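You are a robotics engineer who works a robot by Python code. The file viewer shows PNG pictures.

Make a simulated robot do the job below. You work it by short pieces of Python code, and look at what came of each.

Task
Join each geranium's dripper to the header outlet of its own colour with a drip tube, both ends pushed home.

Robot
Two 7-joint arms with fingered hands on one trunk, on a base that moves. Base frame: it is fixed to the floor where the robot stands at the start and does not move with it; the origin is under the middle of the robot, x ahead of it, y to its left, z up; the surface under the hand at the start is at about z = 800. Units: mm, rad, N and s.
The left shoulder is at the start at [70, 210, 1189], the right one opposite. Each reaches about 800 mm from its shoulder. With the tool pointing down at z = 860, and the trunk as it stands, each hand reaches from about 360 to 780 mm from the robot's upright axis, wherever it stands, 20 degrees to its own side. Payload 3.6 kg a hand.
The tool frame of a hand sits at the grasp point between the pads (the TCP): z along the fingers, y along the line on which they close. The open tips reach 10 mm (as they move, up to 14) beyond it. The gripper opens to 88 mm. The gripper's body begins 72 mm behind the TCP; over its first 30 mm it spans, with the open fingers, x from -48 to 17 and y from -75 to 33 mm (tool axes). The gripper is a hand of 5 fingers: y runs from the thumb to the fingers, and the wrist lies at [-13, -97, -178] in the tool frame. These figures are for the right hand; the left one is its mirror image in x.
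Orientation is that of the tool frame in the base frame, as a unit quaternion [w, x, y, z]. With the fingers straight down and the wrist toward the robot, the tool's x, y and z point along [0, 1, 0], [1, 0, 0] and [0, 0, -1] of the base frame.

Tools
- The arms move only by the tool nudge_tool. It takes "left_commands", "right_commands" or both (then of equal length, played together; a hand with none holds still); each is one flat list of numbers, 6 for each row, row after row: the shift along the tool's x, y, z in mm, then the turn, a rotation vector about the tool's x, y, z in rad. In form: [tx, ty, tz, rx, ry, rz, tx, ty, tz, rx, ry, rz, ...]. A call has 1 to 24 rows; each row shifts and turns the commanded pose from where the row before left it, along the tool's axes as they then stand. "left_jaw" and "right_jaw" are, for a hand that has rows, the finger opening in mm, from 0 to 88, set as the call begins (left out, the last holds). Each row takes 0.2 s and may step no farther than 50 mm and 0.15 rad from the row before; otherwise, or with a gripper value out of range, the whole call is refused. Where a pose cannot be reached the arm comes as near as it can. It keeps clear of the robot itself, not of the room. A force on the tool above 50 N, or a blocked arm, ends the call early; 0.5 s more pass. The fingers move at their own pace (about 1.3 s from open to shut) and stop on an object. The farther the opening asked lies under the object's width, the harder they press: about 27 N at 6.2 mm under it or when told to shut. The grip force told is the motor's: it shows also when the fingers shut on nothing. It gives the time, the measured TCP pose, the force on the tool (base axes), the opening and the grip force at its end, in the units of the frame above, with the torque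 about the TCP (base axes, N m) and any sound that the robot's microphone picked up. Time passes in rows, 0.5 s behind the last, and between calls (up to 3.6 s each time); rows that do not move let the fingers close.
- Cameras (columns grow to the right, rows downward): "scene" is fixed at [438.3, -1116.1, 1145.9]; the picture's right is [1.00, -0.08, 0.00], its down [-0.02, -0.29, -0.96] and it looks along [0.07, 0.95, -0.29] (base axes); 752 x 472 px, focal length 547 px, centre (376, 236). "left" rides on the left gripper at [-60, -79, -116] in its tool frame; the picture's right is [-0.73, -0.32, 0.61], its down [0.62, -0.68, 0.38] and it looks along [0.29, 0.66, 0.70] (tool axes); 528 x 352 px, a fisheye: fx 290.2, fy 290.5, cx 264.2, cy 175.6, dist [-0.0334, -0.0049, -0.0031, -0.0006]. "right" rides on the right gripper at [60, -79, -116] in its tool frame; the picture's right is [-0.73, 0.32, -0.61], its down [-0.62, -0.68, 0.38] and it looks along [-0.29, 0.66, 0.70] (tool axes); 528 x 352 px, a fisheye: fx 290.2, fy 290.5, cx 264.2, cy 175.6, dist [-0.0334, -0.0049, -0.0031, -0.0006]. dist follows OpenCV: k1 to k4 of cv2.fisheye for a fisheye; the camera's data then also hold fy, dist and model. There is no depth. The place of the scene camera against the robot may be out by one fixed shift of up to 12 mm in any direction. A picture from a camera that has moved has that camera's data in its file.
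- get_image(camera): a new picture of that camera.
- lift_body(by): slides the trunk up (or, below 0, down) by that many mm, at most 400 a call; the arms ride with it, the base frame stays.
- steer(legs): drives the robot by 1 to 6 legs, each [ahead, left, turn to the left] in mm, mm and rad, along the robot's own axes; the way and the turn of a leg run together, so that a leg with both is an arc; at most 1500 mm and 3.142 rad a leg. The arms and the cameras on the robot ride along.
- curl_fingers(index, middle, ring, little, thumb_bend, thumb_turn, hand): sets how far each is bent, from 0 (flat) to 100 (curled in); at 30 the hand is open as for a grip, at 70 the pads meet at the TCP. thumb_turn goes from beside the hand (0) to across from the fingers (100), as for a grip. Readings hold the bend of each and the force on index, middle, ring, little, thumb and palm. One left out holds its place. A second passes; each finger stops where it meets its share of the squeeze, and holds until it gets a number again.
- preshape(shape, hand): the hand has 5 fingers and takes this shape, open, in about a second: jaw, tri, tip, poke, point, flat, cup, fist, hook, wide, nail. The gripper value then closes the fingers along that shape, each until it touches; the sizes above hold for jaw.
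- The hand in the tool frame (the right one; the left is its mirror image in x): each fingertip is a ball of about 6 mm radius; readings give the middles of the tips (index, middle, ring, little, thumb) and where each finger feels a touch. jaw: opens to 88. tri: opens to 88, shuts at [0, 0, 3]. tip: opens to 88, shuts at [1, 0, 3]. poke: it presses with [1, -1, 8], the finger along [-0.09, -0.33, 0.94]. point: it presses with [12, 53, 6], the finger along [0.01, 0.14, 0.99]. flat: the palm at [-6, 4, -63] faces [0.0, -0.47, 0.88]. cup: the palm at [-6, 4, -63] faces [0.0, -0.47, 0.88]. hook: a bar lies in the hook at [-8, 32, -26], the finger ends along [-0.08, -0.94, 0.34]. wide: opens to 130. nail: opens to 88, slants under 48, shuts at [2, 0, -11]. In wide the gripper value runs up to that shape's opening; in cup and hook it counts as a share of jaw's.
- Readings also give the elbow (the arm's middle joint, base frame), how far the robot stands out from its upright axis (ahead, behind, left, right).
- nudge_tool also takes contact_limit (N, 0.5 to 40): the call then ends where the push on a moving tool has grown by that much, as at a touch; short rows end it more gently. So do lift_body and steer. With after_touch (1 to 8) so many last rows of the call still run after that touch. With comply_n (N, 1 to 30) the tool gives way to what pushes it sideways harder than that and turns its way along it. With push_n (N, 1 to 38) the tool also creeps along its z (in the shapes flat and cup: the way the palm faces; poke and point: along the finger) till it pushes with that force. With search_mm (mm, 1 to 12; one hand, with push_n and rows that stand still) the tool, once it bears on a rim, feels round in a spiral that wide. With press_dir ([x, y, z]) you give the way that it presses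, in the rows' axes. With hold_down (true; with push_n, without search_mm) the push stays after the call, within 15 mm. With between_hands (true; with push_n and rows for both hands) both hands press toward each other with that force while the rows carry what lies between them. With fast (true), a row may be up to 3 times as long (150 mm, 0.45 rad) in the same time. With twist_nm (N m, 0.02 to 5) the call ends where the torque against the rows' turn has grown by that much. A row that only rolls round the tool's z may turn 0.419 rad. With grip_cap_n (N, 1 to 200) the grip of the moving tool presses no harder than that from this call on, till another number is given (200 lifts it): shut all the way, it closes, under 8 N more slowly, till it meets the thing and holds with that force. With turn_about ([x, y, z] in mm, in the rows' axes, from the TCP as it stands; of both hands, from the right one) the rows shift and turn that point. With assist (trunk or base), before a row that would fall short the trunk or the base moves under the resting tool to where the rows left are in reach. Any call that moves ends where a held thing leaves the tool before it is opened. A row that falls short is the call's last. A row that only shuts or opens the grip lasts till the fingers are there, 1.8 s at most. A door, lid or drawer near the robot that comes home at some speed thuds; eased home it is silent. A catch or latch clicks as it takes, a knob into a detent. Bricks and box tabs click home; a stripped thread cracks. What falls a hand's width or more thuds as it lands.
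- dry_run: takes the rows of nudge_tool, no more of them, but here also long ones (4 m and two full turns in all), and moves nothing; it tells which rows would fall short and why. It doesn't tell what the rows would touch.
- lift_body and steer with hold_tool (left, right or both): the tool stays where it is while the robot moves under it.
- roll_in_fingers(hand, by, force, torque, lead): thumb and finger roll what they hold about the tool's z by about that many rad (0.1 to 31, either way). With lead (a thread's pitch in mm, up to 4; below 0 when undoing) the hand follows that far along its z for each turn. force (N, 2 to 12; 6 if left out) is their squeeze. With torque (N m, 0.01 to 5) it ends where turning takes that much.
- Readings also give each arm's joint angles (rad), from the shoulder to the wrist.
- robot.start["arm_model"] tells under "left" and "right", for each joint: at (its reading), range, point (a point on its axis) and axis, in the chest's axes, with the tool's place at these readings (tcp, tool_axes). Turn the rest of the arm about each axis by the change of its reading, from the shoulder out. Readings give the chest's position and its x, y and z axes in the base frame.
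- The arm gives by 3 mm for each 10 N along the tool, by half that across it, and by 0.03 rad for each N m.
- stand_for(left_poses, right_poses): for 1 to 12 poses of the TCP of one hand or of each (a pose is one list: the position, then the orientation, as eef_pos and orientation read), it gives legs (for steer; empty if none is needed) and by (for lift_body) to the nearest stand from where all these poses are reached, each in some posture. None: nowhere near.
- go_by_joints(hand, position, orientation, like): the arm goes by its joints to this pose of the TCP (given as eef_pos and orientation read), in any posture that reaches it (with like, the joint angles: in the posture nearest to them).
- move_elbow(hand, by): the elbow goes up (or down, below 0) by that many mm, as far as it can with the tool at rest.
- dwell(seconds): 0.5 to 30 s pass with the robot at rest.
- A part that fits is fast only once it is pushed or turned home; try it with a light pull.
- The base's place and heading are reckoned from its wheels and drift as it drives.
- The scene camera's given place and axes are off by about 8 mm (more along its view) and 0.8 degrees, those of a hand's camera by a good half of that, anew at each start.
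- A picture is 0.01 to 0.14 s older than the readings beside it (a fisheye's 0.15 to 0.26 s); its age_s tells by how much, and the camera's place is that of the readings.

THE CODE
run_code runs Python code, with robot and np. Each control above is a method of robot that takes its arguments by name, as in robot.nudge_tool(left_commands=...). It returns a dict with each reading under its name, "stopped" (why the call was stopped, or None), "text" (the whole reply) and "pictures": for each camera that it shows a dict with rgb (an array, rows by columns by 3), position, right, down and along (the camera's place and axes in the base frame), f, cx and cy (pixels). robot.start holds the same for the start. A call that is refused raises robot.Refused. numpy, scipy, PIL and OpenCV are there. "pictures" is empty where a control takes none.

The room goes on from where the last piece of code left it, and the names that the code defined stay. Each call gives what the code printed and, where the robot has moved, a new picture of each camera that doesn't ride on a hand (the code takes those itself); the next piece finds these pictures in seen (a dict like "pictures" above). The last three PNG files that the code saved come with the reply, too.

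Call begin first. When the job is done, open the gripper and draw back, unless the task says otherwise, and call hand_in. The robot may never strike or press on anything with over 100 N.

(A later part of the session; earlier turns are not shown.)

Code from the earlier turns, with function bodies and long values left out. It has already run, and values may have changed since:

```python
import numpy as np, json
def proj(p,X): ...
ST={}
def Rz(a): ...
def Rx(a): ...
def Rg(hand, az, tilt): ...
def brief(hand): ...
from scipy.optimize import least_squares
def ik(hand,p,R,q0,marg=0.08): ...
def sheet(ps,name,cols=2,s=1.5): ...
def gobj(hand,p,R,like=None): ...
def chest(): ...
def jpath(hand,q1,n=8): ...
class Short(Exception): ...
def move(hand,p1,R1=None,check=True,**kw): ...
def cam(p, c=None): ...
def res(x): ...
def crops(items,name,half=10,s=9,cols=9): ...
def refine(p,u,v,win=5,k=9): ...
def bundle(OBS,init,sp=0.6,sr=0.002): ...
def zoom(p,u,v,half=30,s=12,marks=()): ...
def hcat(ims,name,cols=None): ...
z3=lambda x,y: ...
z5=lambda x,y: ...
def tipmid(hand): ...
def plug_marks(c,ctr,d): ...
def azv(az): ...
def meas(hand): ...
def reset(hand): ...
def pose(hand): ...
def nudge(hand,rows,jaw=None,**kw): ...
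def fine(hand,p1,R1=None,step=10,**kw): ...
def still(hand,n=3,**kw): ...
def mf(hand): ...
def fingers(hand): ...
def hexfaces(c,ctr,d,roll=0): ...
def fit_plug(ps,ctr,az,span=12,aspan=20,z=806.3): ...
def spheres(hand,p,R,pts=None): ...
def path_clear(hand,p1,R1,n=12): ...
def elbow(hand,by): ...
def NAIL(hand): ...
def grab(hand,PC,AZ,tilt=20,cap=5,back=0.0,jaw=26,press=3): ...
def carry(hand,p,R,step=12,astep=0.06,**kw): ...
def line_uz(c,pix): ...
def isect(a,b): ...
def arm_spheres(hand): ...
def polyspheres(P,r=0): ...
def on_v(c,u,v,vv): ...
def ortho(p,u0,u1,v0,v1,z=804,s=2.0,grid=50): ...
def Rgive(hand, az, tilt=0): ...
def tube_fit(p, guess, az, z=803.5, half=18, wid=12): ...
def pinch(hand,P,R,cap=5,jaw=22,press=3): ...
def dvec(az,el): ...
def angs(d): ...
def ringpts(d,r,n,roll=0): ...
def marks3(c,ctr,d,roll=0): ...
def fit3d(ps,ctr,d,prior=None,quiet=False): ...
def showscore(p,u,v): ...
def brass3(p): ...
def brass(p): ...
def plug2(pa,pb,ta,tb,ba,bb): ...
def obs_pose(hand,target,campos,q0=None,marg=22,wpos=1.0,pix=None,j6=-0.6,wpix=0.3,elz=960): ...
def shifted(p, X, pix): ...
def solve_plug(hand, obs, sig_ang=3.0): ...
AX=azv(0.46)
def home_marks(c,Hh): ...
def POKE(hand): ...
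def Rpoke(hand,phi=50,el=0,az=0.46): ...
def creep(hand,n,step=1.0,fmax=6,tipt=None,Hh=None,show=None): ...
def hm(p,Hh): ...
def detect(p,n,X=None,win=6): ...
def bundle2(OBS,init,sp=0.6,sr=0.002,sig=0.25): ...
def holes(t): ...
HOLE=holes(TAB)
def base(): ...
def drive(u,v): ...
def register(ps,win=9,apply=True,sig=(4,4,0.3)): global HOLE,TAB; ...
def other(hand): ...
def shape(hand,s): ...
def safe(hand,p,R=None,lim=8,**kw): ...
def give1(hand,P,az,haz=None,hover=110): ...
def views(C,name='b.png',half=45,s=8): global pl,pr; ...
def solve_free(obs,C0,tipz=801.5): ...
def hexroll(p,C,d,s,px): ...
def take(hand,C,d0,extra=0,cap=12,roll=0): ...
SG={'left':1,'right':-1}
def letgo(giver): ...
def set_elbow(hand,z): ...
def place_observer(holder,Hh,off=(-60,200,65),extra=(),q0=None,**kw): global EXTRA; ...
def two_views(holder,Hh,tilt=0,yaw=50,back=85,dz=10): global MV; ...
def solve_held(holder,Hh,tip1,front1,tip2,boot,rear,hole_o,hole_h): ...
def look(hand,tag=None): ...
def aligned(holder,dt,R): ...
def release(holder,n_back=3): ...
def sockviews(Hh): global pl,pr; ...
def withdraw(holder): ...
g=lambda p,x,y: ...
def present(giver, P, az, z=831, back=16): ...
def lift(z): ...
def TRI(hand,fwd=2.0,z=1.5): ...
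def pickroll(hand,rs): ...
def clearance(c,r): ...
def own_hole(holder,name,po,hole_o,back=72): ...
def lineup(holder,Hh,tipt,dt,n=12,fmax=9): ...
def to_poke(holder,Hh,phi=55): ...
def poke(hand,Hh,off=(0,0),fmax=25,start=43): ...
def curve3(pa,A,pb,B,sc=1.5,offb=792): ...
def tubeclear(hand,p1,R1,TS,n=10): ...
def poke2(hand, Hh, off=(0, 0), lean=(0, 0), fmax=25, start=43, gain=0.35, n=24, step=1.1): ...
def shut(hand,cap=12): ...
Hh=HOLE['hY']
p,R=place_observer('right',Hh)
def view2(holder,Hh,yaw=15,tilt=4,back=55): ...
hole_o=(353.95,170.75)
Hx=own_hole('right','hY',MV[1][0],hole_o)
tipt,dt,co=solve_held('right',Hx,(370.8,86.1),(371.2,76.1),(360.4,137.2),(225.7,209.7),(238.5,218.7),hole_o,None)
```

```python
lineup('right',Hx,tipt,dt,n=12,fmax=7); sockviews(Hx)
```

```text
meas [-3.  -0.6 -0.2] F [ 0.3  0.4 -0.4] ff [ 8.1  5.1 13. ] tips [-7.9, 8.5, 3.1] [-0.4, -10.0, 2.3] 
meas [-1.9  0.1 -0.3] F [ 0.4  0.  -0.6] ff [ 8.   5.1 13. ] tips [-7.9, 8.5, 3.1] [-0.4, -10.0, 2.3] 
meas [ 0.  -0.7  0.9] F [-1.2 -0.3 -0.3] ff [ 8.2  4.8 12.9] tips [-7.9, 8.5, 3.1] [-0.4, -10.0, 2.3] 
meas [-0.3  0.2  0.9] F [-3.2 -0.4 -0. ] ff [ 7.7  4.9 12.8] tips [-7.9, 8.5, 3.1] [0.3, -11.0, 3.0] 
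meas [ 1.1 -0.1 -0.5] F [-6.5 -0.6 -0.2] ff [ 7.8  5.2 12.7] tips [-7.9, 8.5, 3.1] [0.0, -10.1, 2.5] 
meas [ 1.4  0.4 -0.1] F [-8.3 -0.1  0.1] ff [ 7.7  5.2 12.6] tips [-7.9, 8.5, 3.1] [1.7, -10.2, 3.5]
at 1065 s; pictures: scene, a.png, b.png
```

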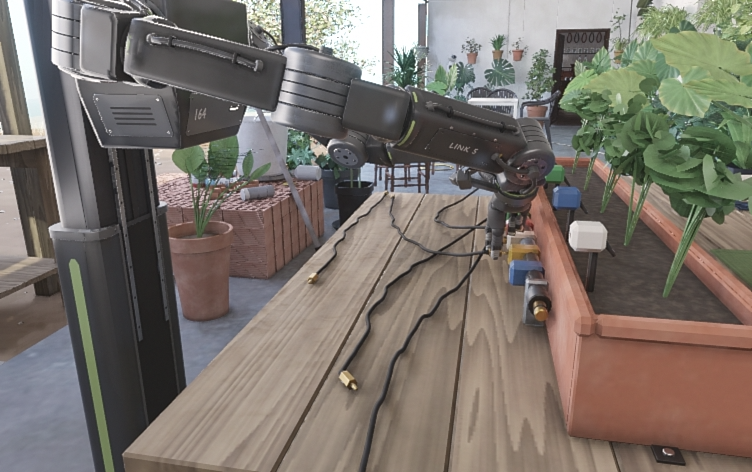

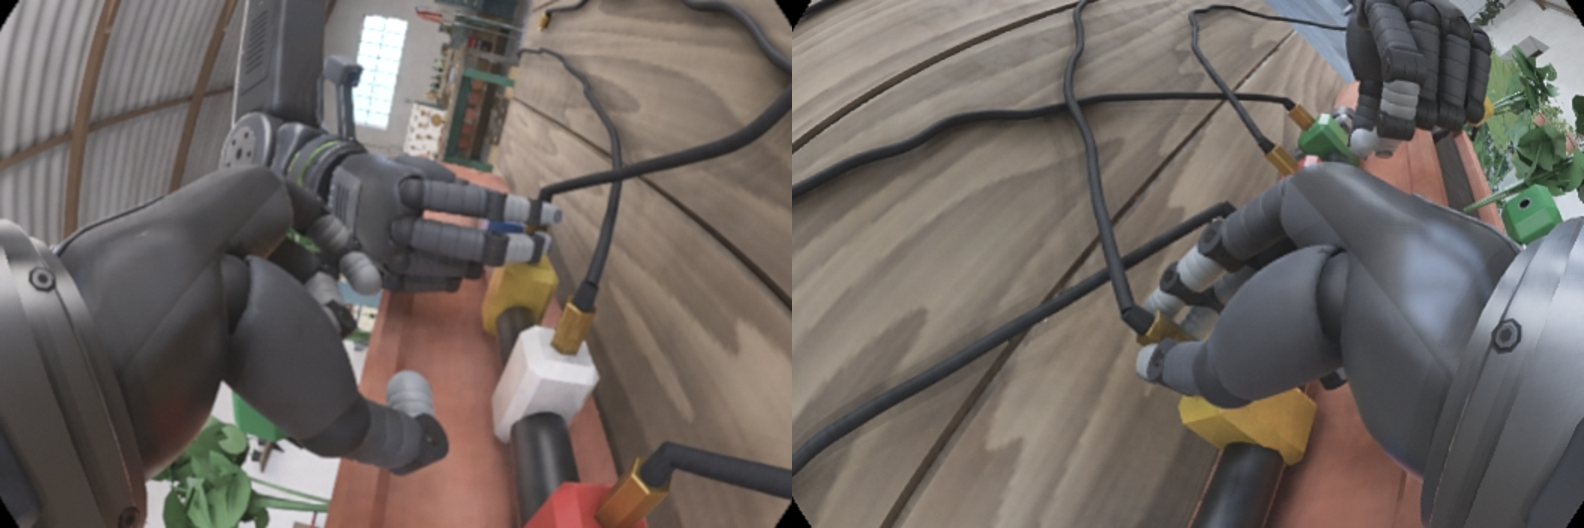

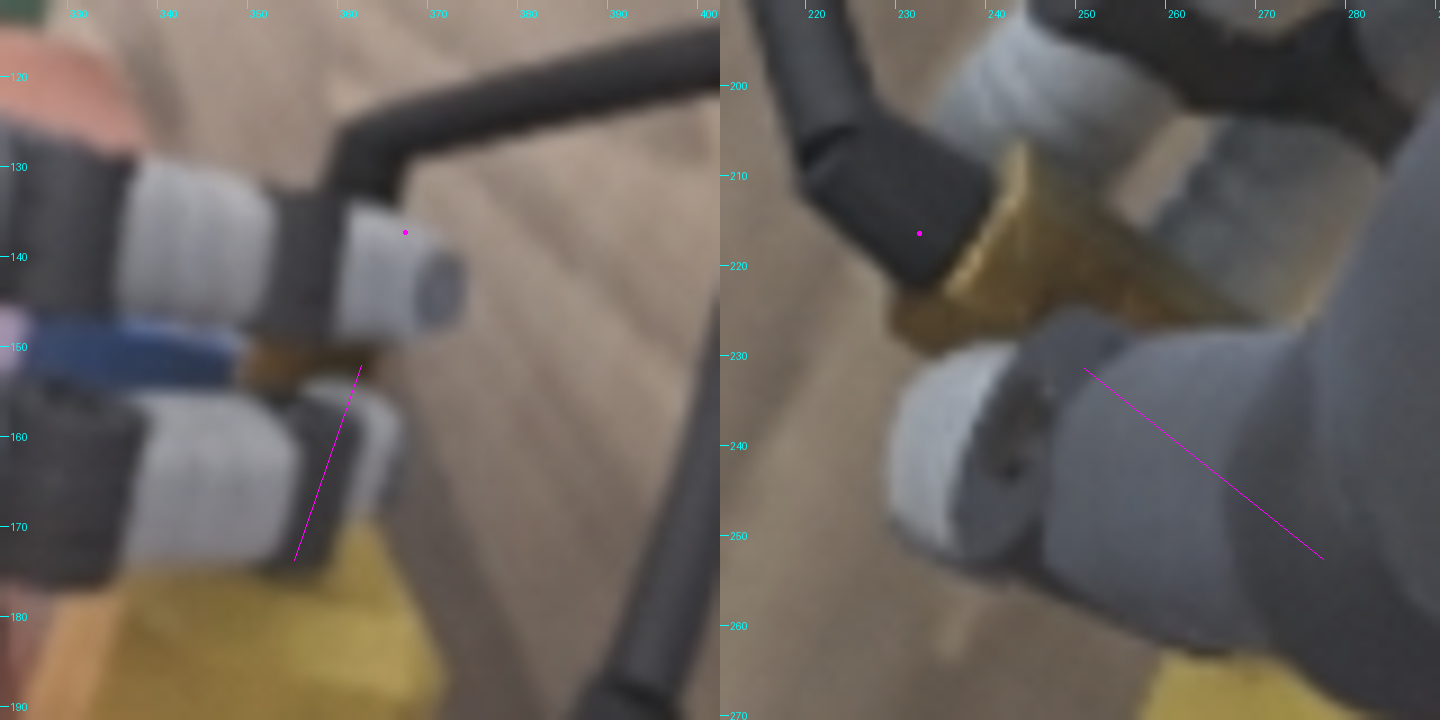

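```python
P,R=pose('right'); fine('right',P-14*AX,step=3); Rn=R.copy()
def tipview(holder,Hx,tipt,R,yaw=18,gap=8):
    s=SG[holder]; R2=Rz(-s*yaw)@R
    fine(holder,Hx-gap*AX-R2@tipt,R2,step=6); still(holder,3)
    po=look(other(holder)); ph=look(holder); P,Rm=pose(holder); co=shifted(po,Hx,hole_o); C=P+Rm@(tipt-21*dt); d=Rm@dt
    hcat([zoom(po,*proj(co,Hx-10*AX),half=24,s=14,marks=[proj(co,np.array([Hx-20*AX,Hx])),proj(co,P+Rm@tipt)]),zoom(ph,*proj(cam(ph),C-10*d),half=24,s=14,marks=[proj(cam(ph),C-10*d),proj(cam(ph),C-18.5*d)])],'b.png')
    return po,ph
po,ph=tipview('right',Hx,tipt,Rn,yaw=20,gap=14)
```

```text
at 1070 s; pictures: scene, b.png
```

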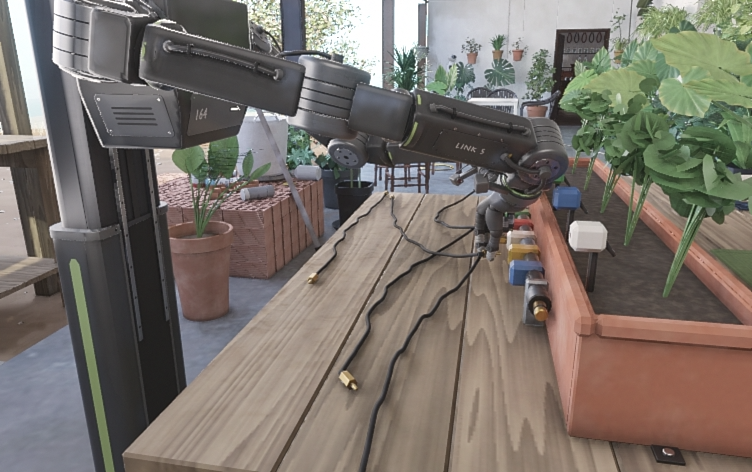

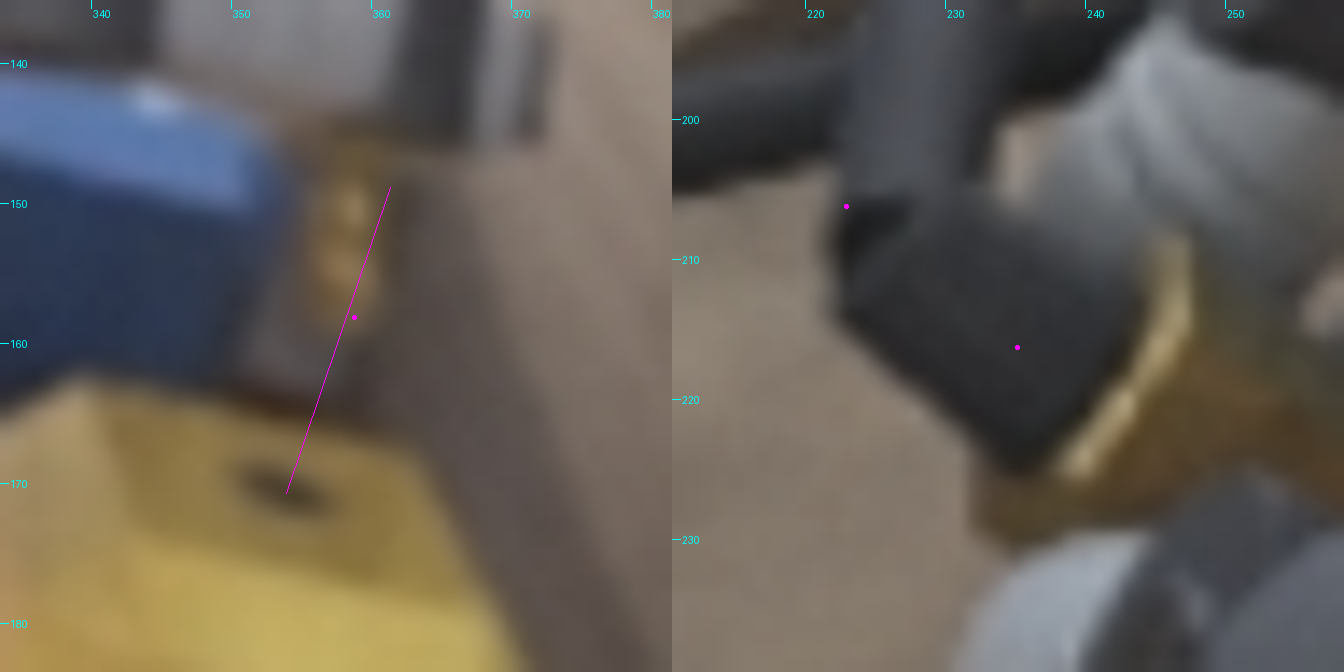

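```python
V3=(po,ph,*pose('right'))
R2=Rz(62)@Rn; fine('right',Hx+[-75,10,8]-R2@tipt,R2,step=10); still('right',4)
po4=look('left'); ph4=look('right'); V4=(po4,ph4,*pose('right')); P,Rm=pose('right'); co4=shifted(po4,Hx,hole_o)
hcat([zoom(po4,*proj(co4,P+Rm@tipt),half=24,s=14,marks=[proj(co4,P+Rm@tipt),proj(co4,P+Rm@(tipt-11*dt))]),zoom(po4,*proj(co4,Hx),half=24,s=14,marks=[proj(co4,Hx)])],'b.png'); brief('right')
```

```text
right t 1071.9 p [703.8 -99.1 857.3] F [ 0.3  1.  -0.8] open 2.8 grip 12.3 q [ 1.46 -0.05 -2.23  0.45  2.77 -1.4  -1.91] stop None
at 1072 s; pictures: scene, b.png
```

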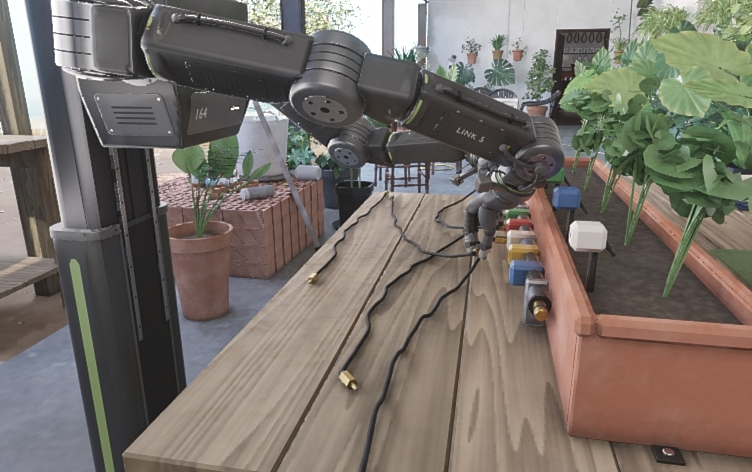

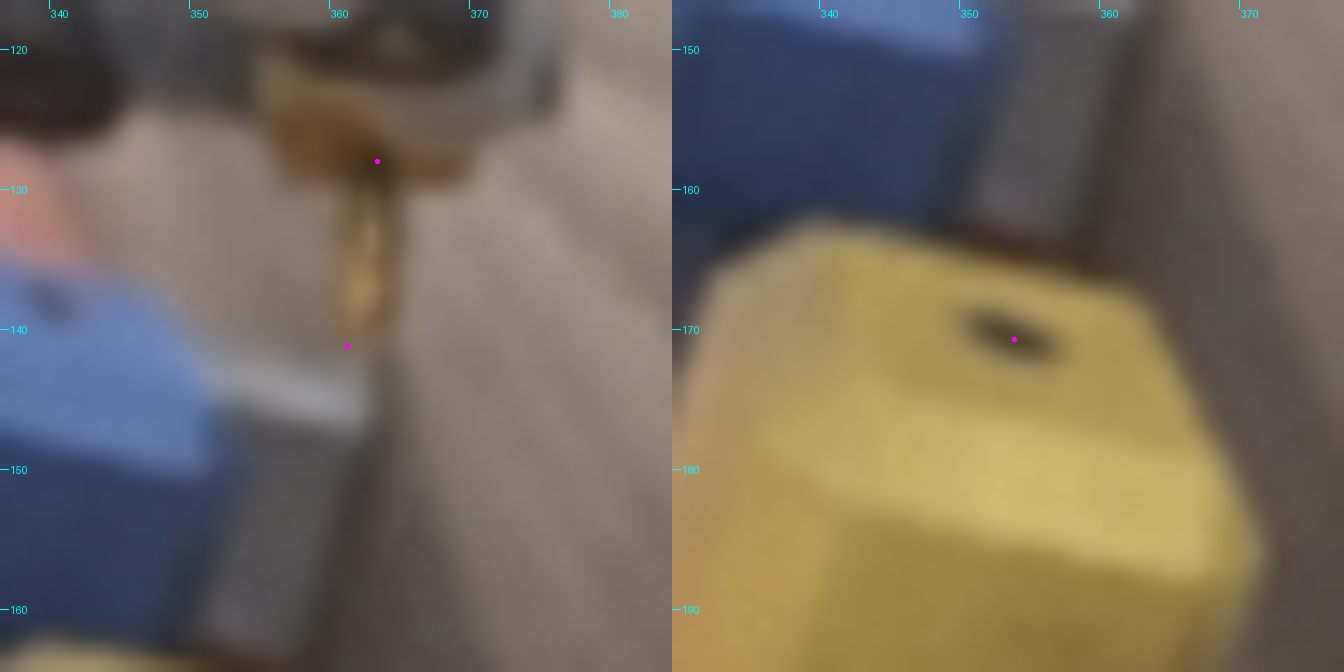

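```python
print(angs(V4[3]@dt))
move('right',Hx+[-65,0,5],Rn,step=8,astep=0.06); still('right',3); fingers('right')
def rel(c_,P,R):
    q=dict(c_); q['position']=R.T@(c_['position']-P)
    for k in('right','down','along'): q[k]=R.T@c_[k]
    return q
def solve_multi(holder,Hx,hole_o,obsv,owns):
    s=SG[holder]; obs=[]
    for V,t,px,sg in obsv: obs.append((rel(shifted(V[0],Hx,hole_o),V[2],V[3]),t,px,sg))
    for V,t,px,sg in owns: obs.append((rel(cam(V[1]),*V[1]['meas']),t,px,sg))
    def model(x):
        d=np.array([s,np.tan(np.radians(x[3])),np.tan(np.radians(x[4]))]); return x[:3],d/np.linalg.norm(d)
    def f(x):
        C,d=model(x); o=[]
        for c_,t,px,sg in obs: o+=list((proj(c_,C+t*d)-px)/sg)
        return np.r_[o,(x[:3]-TRI(holder))/5,x[3:]/10]
    r=least_squares(f,np.r_[TRI(holder),0,0]); C,d=model(r.x)
    print('in tool: C',C.round(1),'tip',(C+21*d).round(1),'yaw/pitch',r.x[3:].round(1),'res',r.fun[:-5].round(1).reshape(-1,2).tolist()); return C+21*d,d
t2,d2=solve_multi('right',Hx,hole_o,[(MV[0],21,(370.8,86.1),1),(MV[0],10,(371.2,76.1),1),(MV[1],21,(360.4,137.2),0.7),(V3,21,(357.3,158.3),0.7),(V3,10,(358.8,145.5),1),(V4,21,(362.3,140.8),1.5),(V4,10,(362.8,127.5),1.5)],[(MV[1],-18.5,(225.7,209.7),1.5),(MV[1],-10,(238.5,218.7),1.5),(V3,-18.5,(226,209.5),1.5),(V3,-10,(239,219),1.5)])
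```

```text
(np.float64(29.79545529769213), np.float64(0.2988403423016061))
right t 1074.1 p [684.3 -88.2 854.6] F [-0.3 -0.1  0.2] open 2.8 grip 12.2 q [ 1.58  0.26 -2.13  1.14  2.59 -0.78 -1.31] stop None
   err 2.2 mm 0.5 deg
  tips [7.1, 7.8, 4.0] [-1.2, -10.5, 2.6] ff [7.1, 6.2, 0.0, 0.0, 13.4, 0.0] open 2.8 grip 12.5
in tool: C [-3.  -0.5  3.3] tip [-24.   -1.3   2.7] yaw/pitch [-2.3 -1.7] res [[-1.1, -0.2], [-0.4, -0.4], [-0.4, -0.6], [1.4, -0.1], [2.0, -0.5], [-1.0, 0.3], [-0.1, 0.3], [0.9, 0.7], [0.7, 1.3], [0.1, -0.5], [-0.4, -0.3]]
at 1075 s; pictures: scene
```

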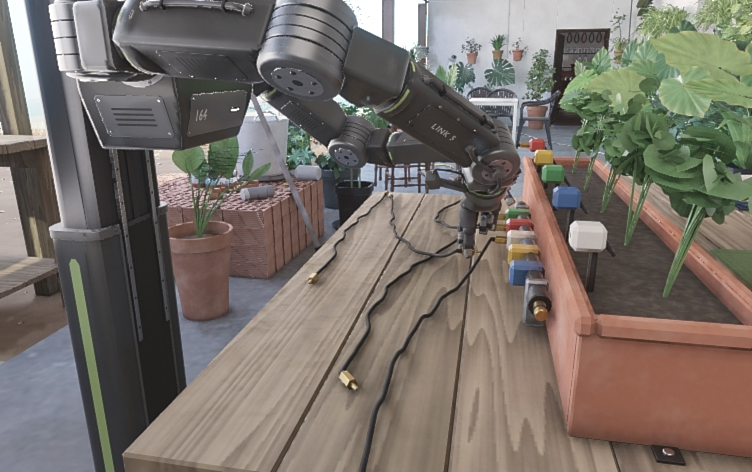

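```python
set_elbow('right',1090)
tipt,dt=t2,d2
def probe(holder,Hx,tipt,Rn,off,fmax=5.5,n=9):
    H=Hx+[0,off[0],off[1]]
    fine(holder,H-6*AX-Rn@tipt,Rn,step=4); fine(holder,H-2.4*AX-Rn@tipt,Rn,step=2); out=[]
    for i in range(n):
        P,R=pose(holder); r=nudge(holder,[list(R.T@(AX*1.2))+[0,0,0]]+[[0]*6]*3); F=mf(holder); out.append(F)
        if -F[0]>fmax: break
    d=-2.4+1.2*len(out); out=np.array(out); print('off',off,'depth %.1f'%d,'Fx',out[:,0].round(1),'side',out[-2:,1:].mean(0).round(1))
    ok=d>4.5
    if not ok: fine(holder,H-6*AX-Rn@tipt,Rn,step=3)
    return ok
Rn=aligned('right',dt,pose('right')[1])
fine('right',Hx-14*AX-Rn@tipt,Rn,step=8)
for off in [(0,-1.2),(-1.6,-0.8),(1.6,-1.2)]:
    if probe('right',Hx,tipt,Rn,off): break
fingers('right'); sockviews(Hx)
```

```text
elbow [ 490. -372. 1090.] [ 1.27  0.34 -1.54  1.14  1.94 -1.03 -1.05] None
off (0, -1.2) depth 3.6 Fx [-0.2 -0.2 -0.9 -4.8 -6.3] side [ 0.  -0.3]
off (-1.6, -0.8) depth 3.6 Fx [-0.1 -0.3 -2.2 -3.9 -6.2] side [-0.3 -0.6]
off (1.6, -1.2) depth 4.8 Fx [-0.  -0.2 -1.4 -3.4 -4.8 -6.7] side [-0.  -0.3]
  tips [8.2, 8.4, 4.8] [1.7, -10.1, 2.6] ff [5.5, 7.0, 0.0, 0.0, 11.6, 0.1] open 3.4 grip 11.9
at 1099 s; pictures: scene, a.png, b.png
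```

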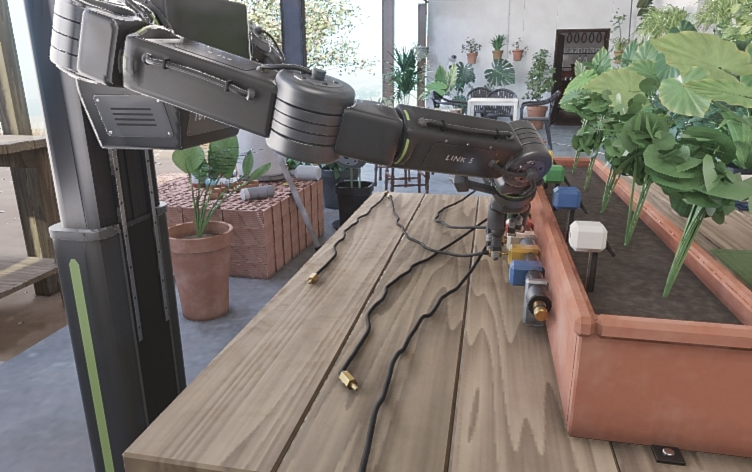

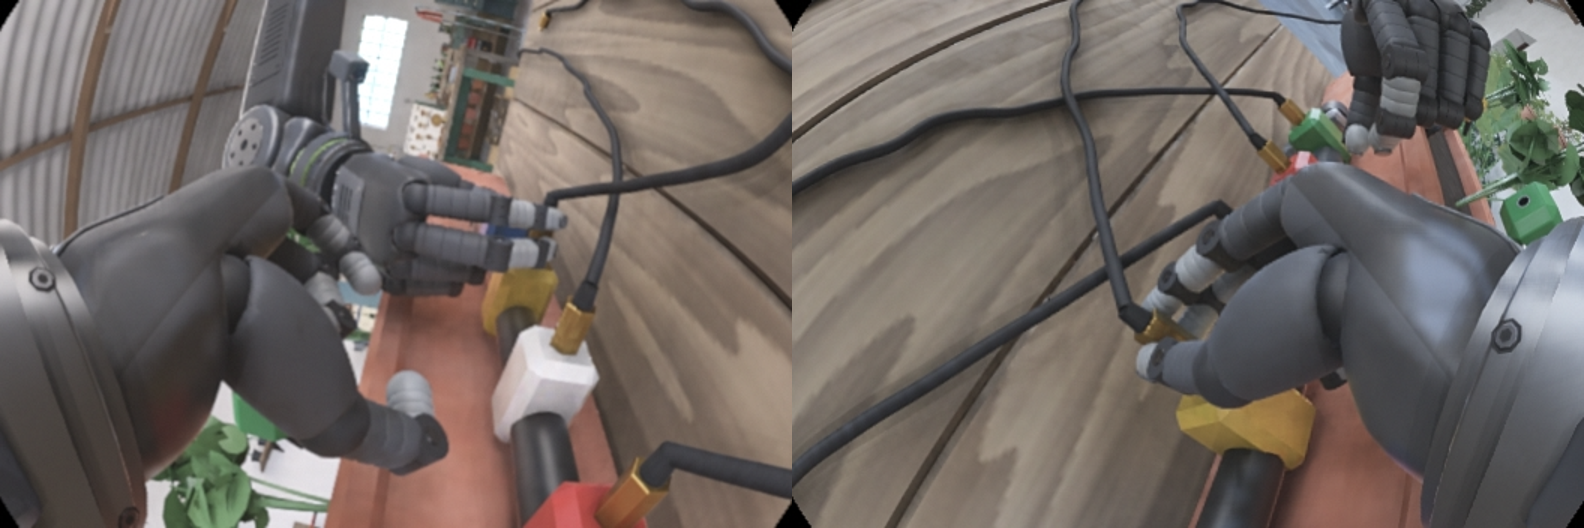

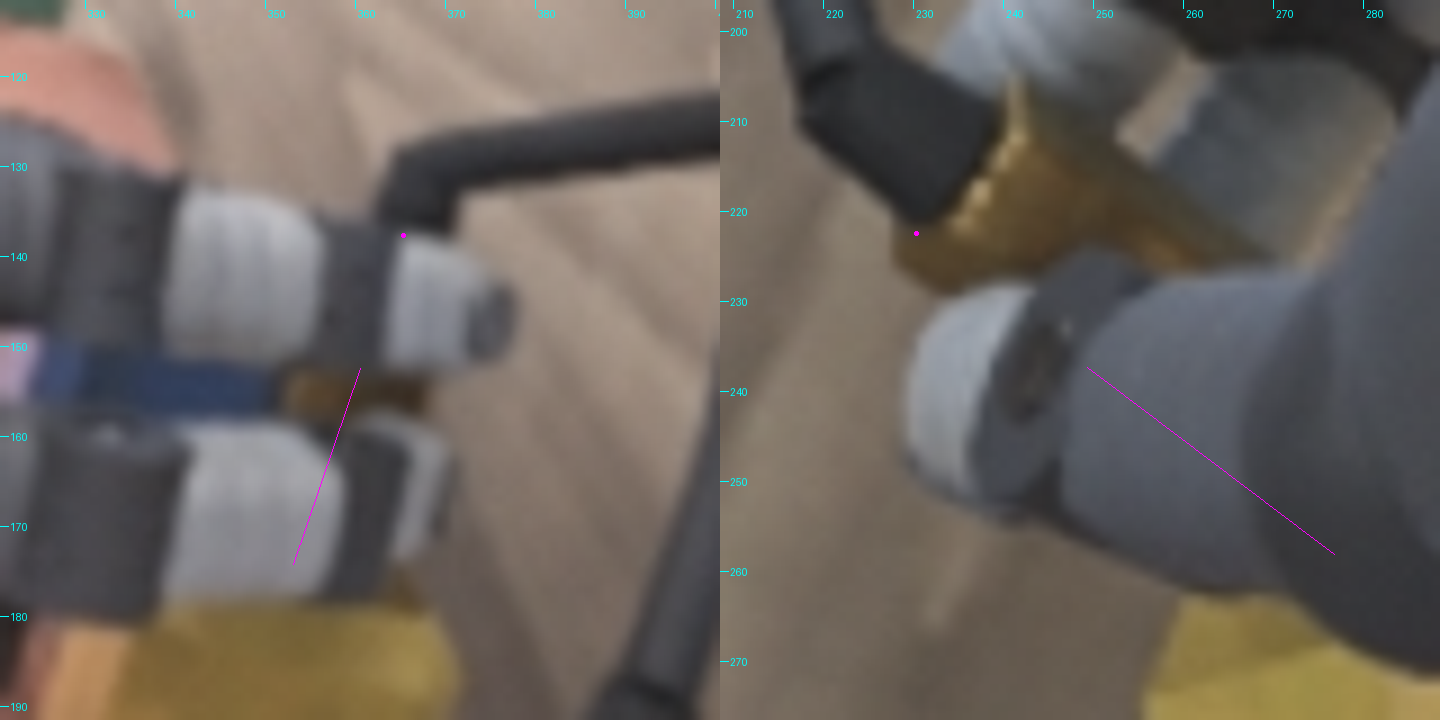

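```python
for i in range(5):
    P,R=pose('right'); nudge('right',[list(R.T@(-AX*1.0))+[0,0,0]]+[[0]*6]*3); print(mf('right').round(1))
for dv in (1.5,-3,1.5):
    P,R=pose('right'); nudge('right',[list(R.T@np.array([0,dv,0]))+[0,0,0]]+[[0]*6]*3); print(dv,mf('right').round(1))
fingers('right'); sockviews(Hx)
```

```text
[-6.3  0.4 -0.5]
[-6.9 -0.3 -0.4]
[-4.  -0.4 -0.6]
[-0.2  0.1 -0.4]
[-0.4  0.  -0.2]
1.5 [-0.2 -0.2  0.2]
-3 [ 0.1 -0.1 -0.2]
1.5 [ 0.2 -0.1 -0.1]
  tips [9.4, 7.7, 4.5] [0.1, -9.8, 3.6] ff [5.6, 7.6, 0.0, 0.0, 13.4, 0.0] open 3.4 grip 12.0
at 1107 s; pictures: scene, a.png, b.png
```

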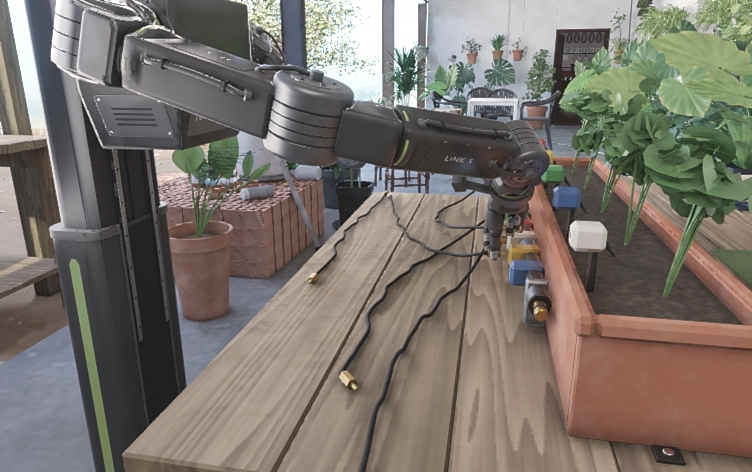

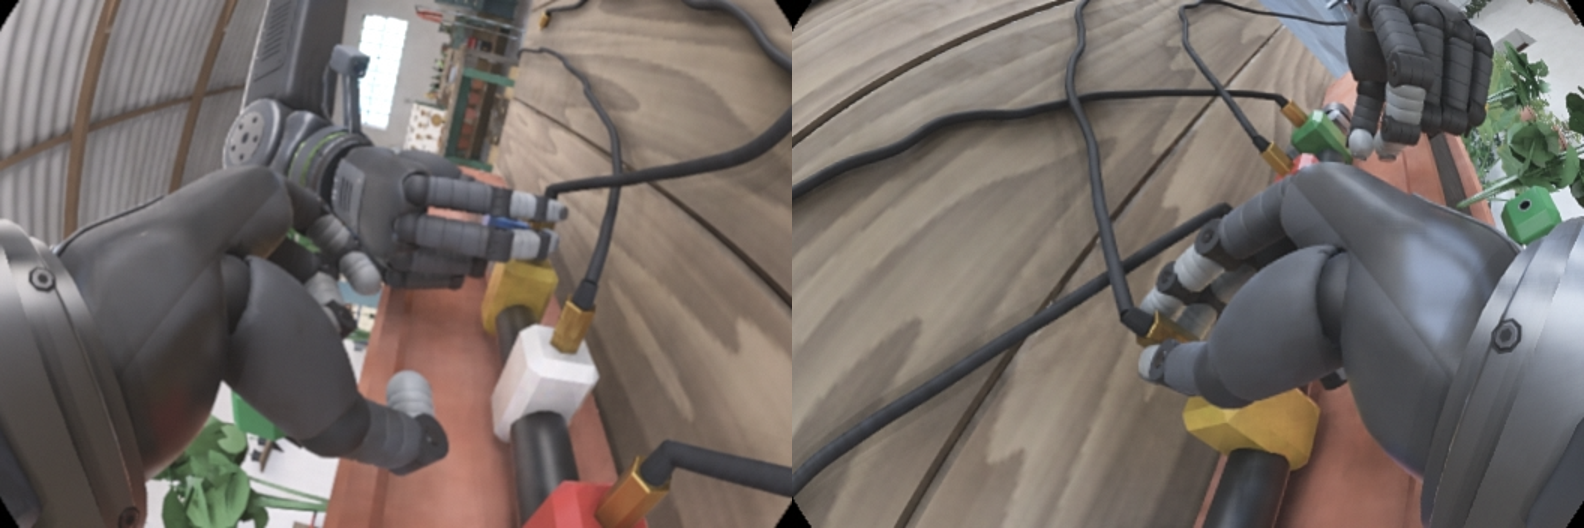

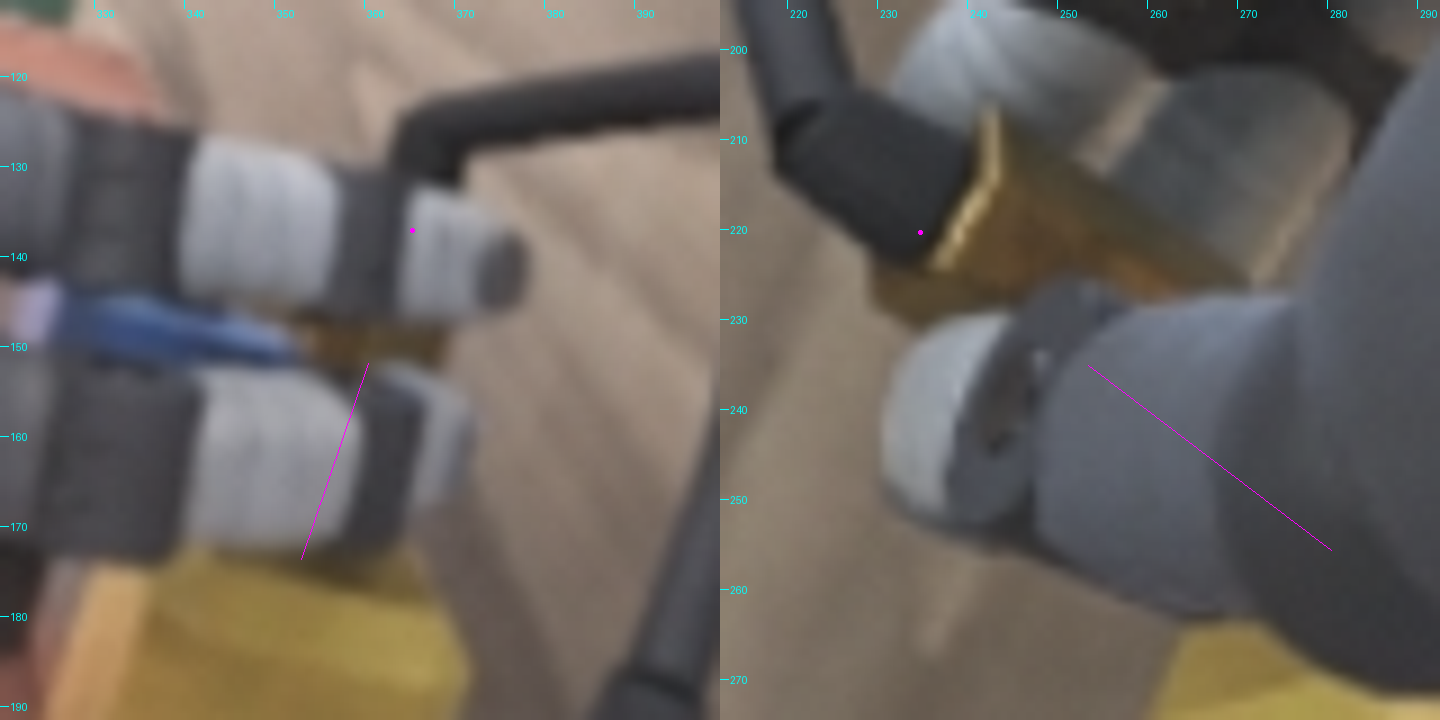

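```python
fine('right',Hx-52*AX-Rn@tipt,Rn,step=8); still('right',4); ph=look('right'); po=look('left'); fingers('right')
ct=rel(cam(ph),*ph['meas'])
def overlay(ph,tipt,dt,roll=0,half=60,s=10):
    ct=rel(cam(ph),*ph['meas']); C=tipt-21*dt
    e1=np.array([0,1.,0]); e1-=dt*(e1@dt); e1/=np.linalg.norm(e1); e2=np.cross(dt,e1)
    cs=[6.93*(np.cos(a)*e1+np.sin(a)*e2) for a in np.radians(roll+30+60*np.arange(7))]
    marks=[proj(ct,np.array([C-10*dt+c for c in cs]))]+[proj(ct,np.array([C-10*dt+c,C+10*dt+c])) for c in cs[:6]]+[proj(ct,np.array([C-18.5*dt,tipt+52*dt]))]
    return zoom(ph,*proj(ct,C+22*dt),half=half,s=s,marks=marks)
hcat([overlay(ph,tipt,dt,half=65,s=6),zoom(ph,*proj(ct,tipt-21*dt),half=32,s=12)],'b.png'); print(proj(ct,tipt+52*dt),detect(ph,'hY',win=9))
```

```text
tips [9.4, 7.7, 4.5] [0.1, -9.8, 3.6] ff [5.8, 7.7, 0.0, 0.0, 13.5, 0.0] open 3.4 grip 11.7
[339.486 292.305] (np.float64(335.9835013749527), np.float64(291.6108792217276))
at 1110 s; pictures: scene, b.png
```

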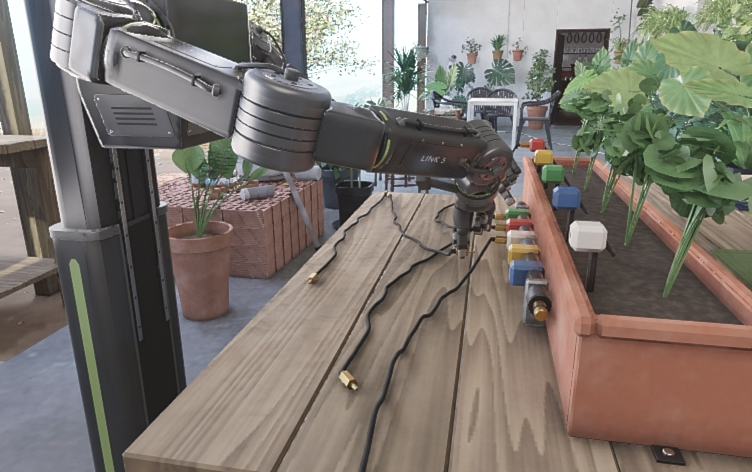

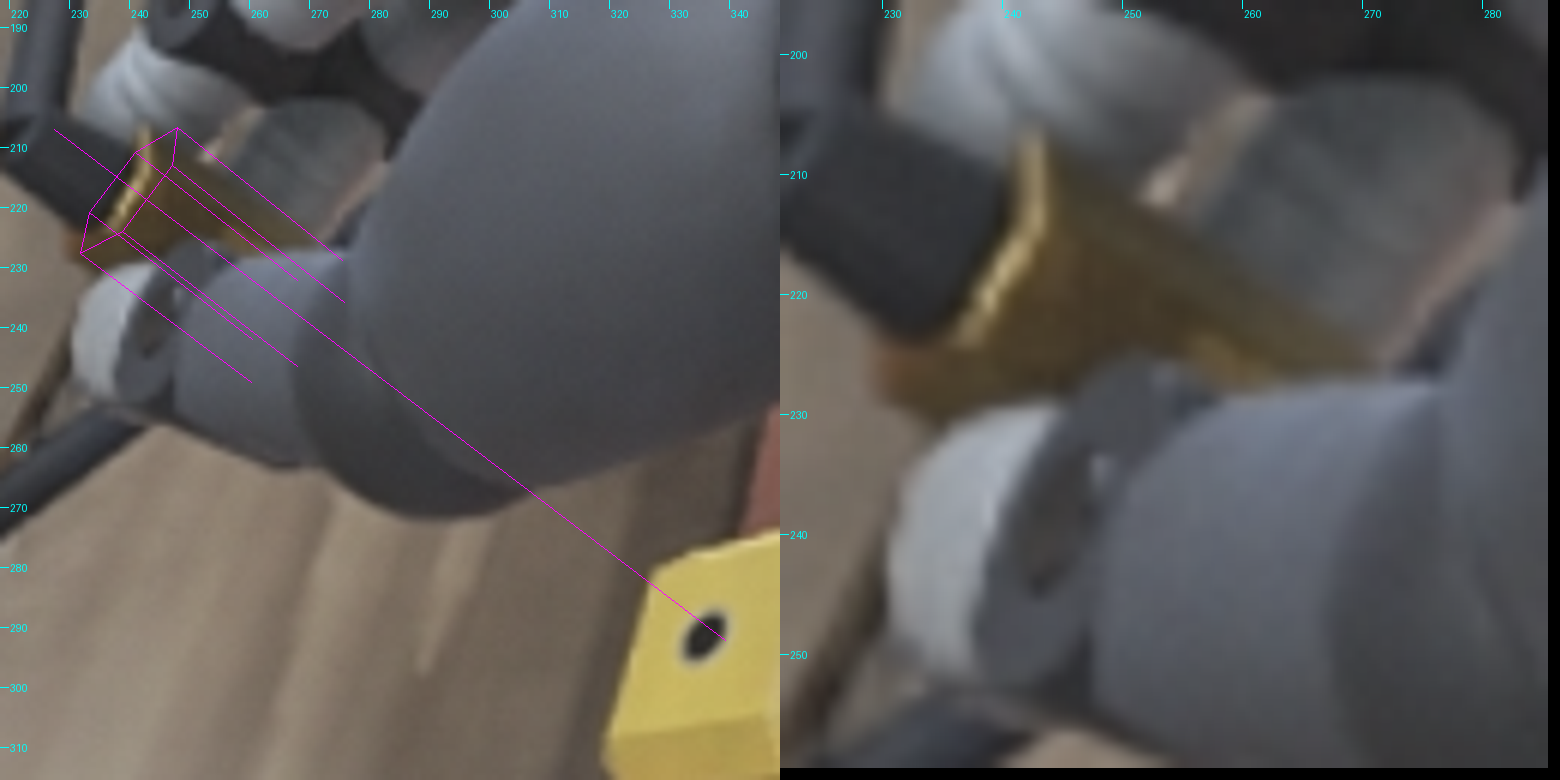

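```python
q0=ST['left_joint angles']
for off,kw in [((-15,200,45),dict(wpix=0.15)),((-15,170,60),dict(wpix=0.1,pix=(360,140))),((0,190,70),dict(wpix=0.1,pix=(360,100),wpos=2))]:
    p,R=place_observer('right',Hx,off=off,q0=q0,**kw)
```

```text
obs left tcp [754.   8. 916.] cam-target [-85. 216.  72.] uv [356. 158.] elbow [404. 257. 982.] q [ 0.69  0.5  -0.58  1.28  1.87 -0.98 -1.88] pen 4
(18, 36) every row is in reach
obs left tcp [761. -30. 973.] cam-target [-64. 183.  89.] uv [465. 230.] elbow [428. 226. 990.] q [ 0.77  0.39 -0.56  1.09  2.24 -1.09 -2.05] pen 2
(17, 36) every row is in reach
obs left tcp [763. -29. 974.] cam-target [-47. 193.  89.] uv [460. 190.] elbow [436. 218. 995.] q [ 0.8   0.35 -0.51  1.05  2.11 -1.21 -2.2 ] pen 7
(15, 36) every row is in reach
at 1110 s; pictures: scene
```

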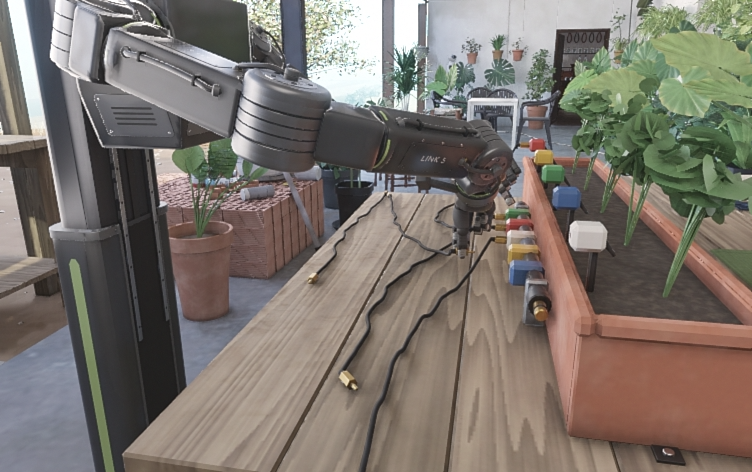

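```python
def tipviews(holder,Hx,tipt,dt,Rn,specs=((48,[-72,10,8]),(12,[-9,0,0]))):
    global VV
    s=SG[holder]; VV=[]; ims=[]
    for yaw,o in specs:
        R2=Rz(-s*yaw)@Rn; o=np.array(o,float)*[1,-s,1]
        move(holder,Hx+o-R2@tipt,R2,step=8,astep=0.06,quiet=True); still(holder,5)
        po=look(other(holder)); ph=look(holder); P,Rm=pose(holder); VV.append((po,ph,P,Rm)); co=shifted(po,Hx,hole_o)
        ims.append(zoom(po,*proj(co,P+Rm@tipt),half=19,s=14,marks=[proj(co,P+Rm@tipt),proj(co,P+Rm@(tipt-11*dt)),proj(co,Hx)]))
    ct=rel(cam(ph),*ph['meas']); ims.append(zoom(ph,*proj(ct,tipt-27*dt),half=29,s=9))
    hcat(ims,'b.png',3); brief(holder); fingers(holder)
tipviews('right',Hx,tipt,dt,Rn)
```

```text
right t 1119.4 p [718.1 -93.9 854.8] F [ 0.4 -0.4 -0.2] open 3.1 grip 12.0 q [ 1.42  0.13 -1.9   0.7   2.44 -1.15 -1.53] stop None
  tips [6.6, 7.6, 4.1] [0.1, -9.8, 3.6] ff [7.0, 5.9, 0.1, 0.0, 12.9, 0.0] open 3.1 grip 12.0
at 1119 s; pictures: scene, b.png
```

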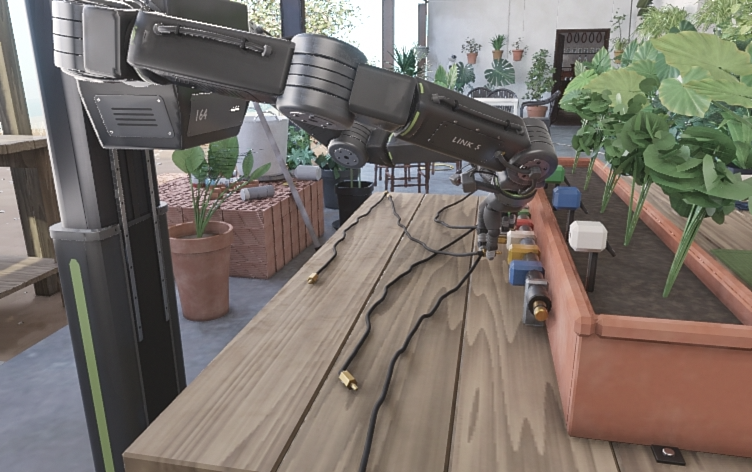

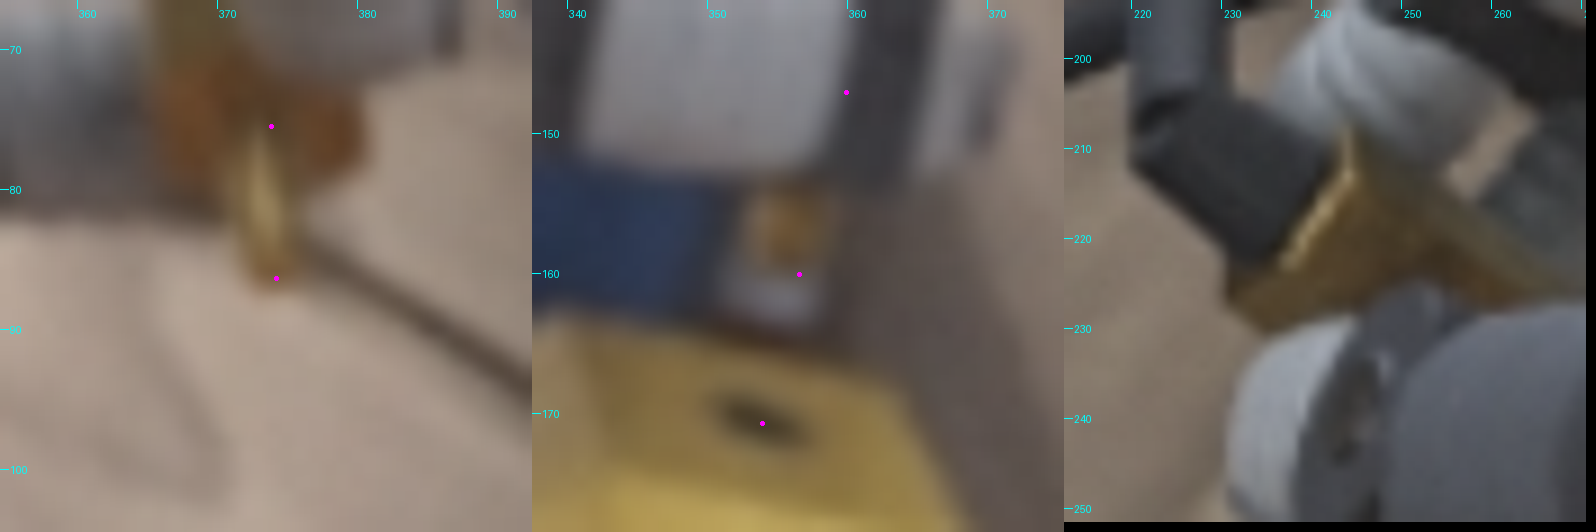

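```python
def peek(holder,Hx,half=16,s=16):
    po=look(other(holder)); co=shifted(po,Hx,hole_o)
    return zoom(po,*proj(co,Hx-4*AX),half=half,s=s,marks=[proj(co,np.array([Hx-12*AX,Hx-8*AX])),proj(co,Hx)])
ims=[]
for d in ([4,0,-1],[3,0,0],[2,0,0]):
    fine('right',pose('right')[0]+d,step=2); still('right',4); ims.append(peek('right',Hx)); P,R=pose('right'); print((P+R@tipt-Hx).round(1),mf('right').round(1))
hcat(ims,'b.png',3)
```

```text
[-5.4  0.1 -0.8] [-0.2  0.4 -0.3]
[-2.  -0.  -0.7] [-0.2  0.1 -0.1]
[-0.1  0.4 -0.9] [-0.4  0.1 -0.3]
at 1125 s; pictures: scene, b.png
```

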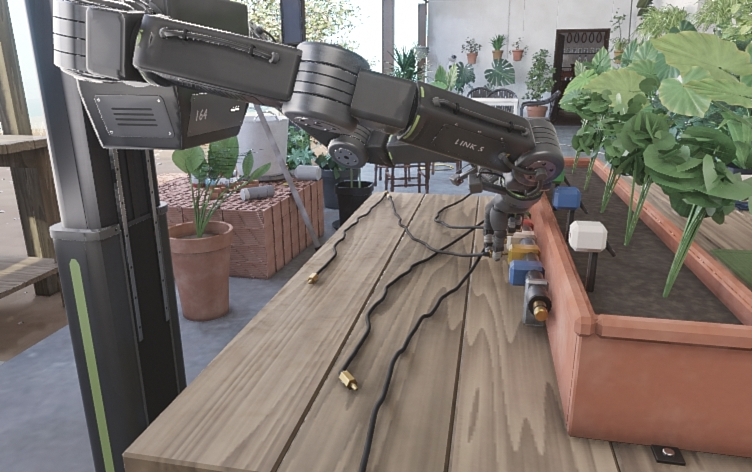

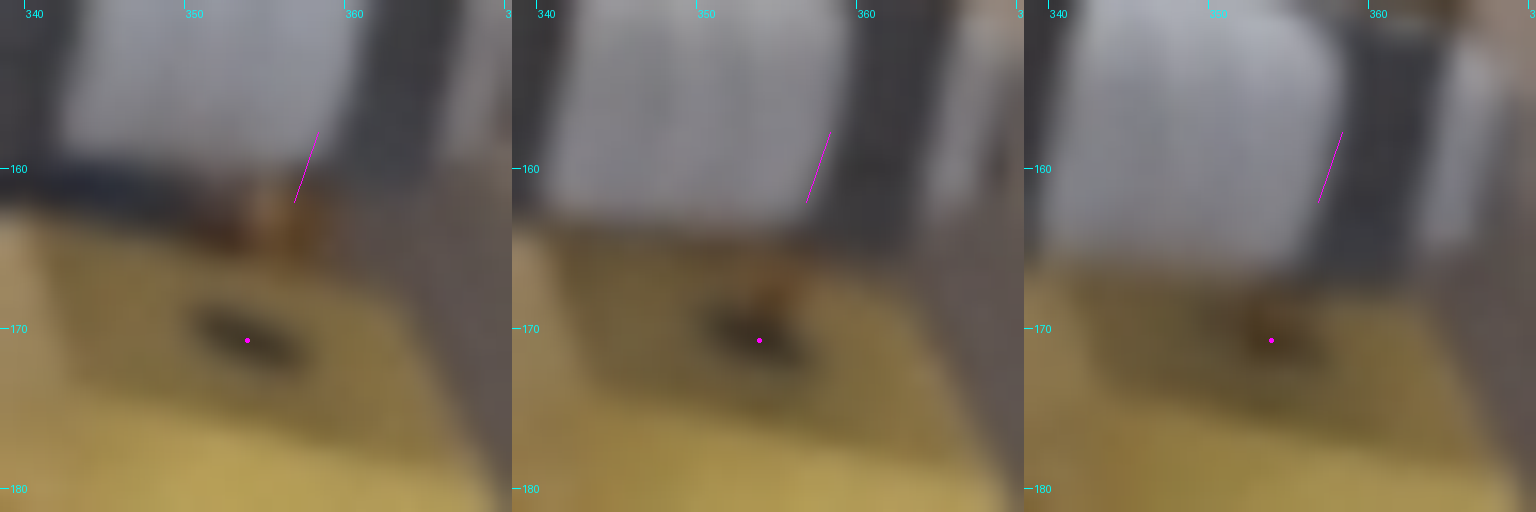

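```python
ims=[]
for i in range(3):
    P,R=pose('right'); nudge('right',[list(R.T@(AX*1.2))+[0,0,0]]+[[0]*6]*3); F=mf('right'); ims.append(peek('right',Hx)); P,R=pose('right'); print((P+R@tipt-Hx).round(1),F.round(1))
    if F[0]<-4: break
hcat(ims,'b.png',3)
```

```text
[ 1.   0.8 -0.9] [-0.7 -0.2  0.2]
[ 2.4  1.1 -0.9] [-2.1 -0.8 -0.4]
[ 3.5  1.3 -0.9] [-4.8 -0.8 -0.5]
at 1127 s; pictures: scene, b.png
```

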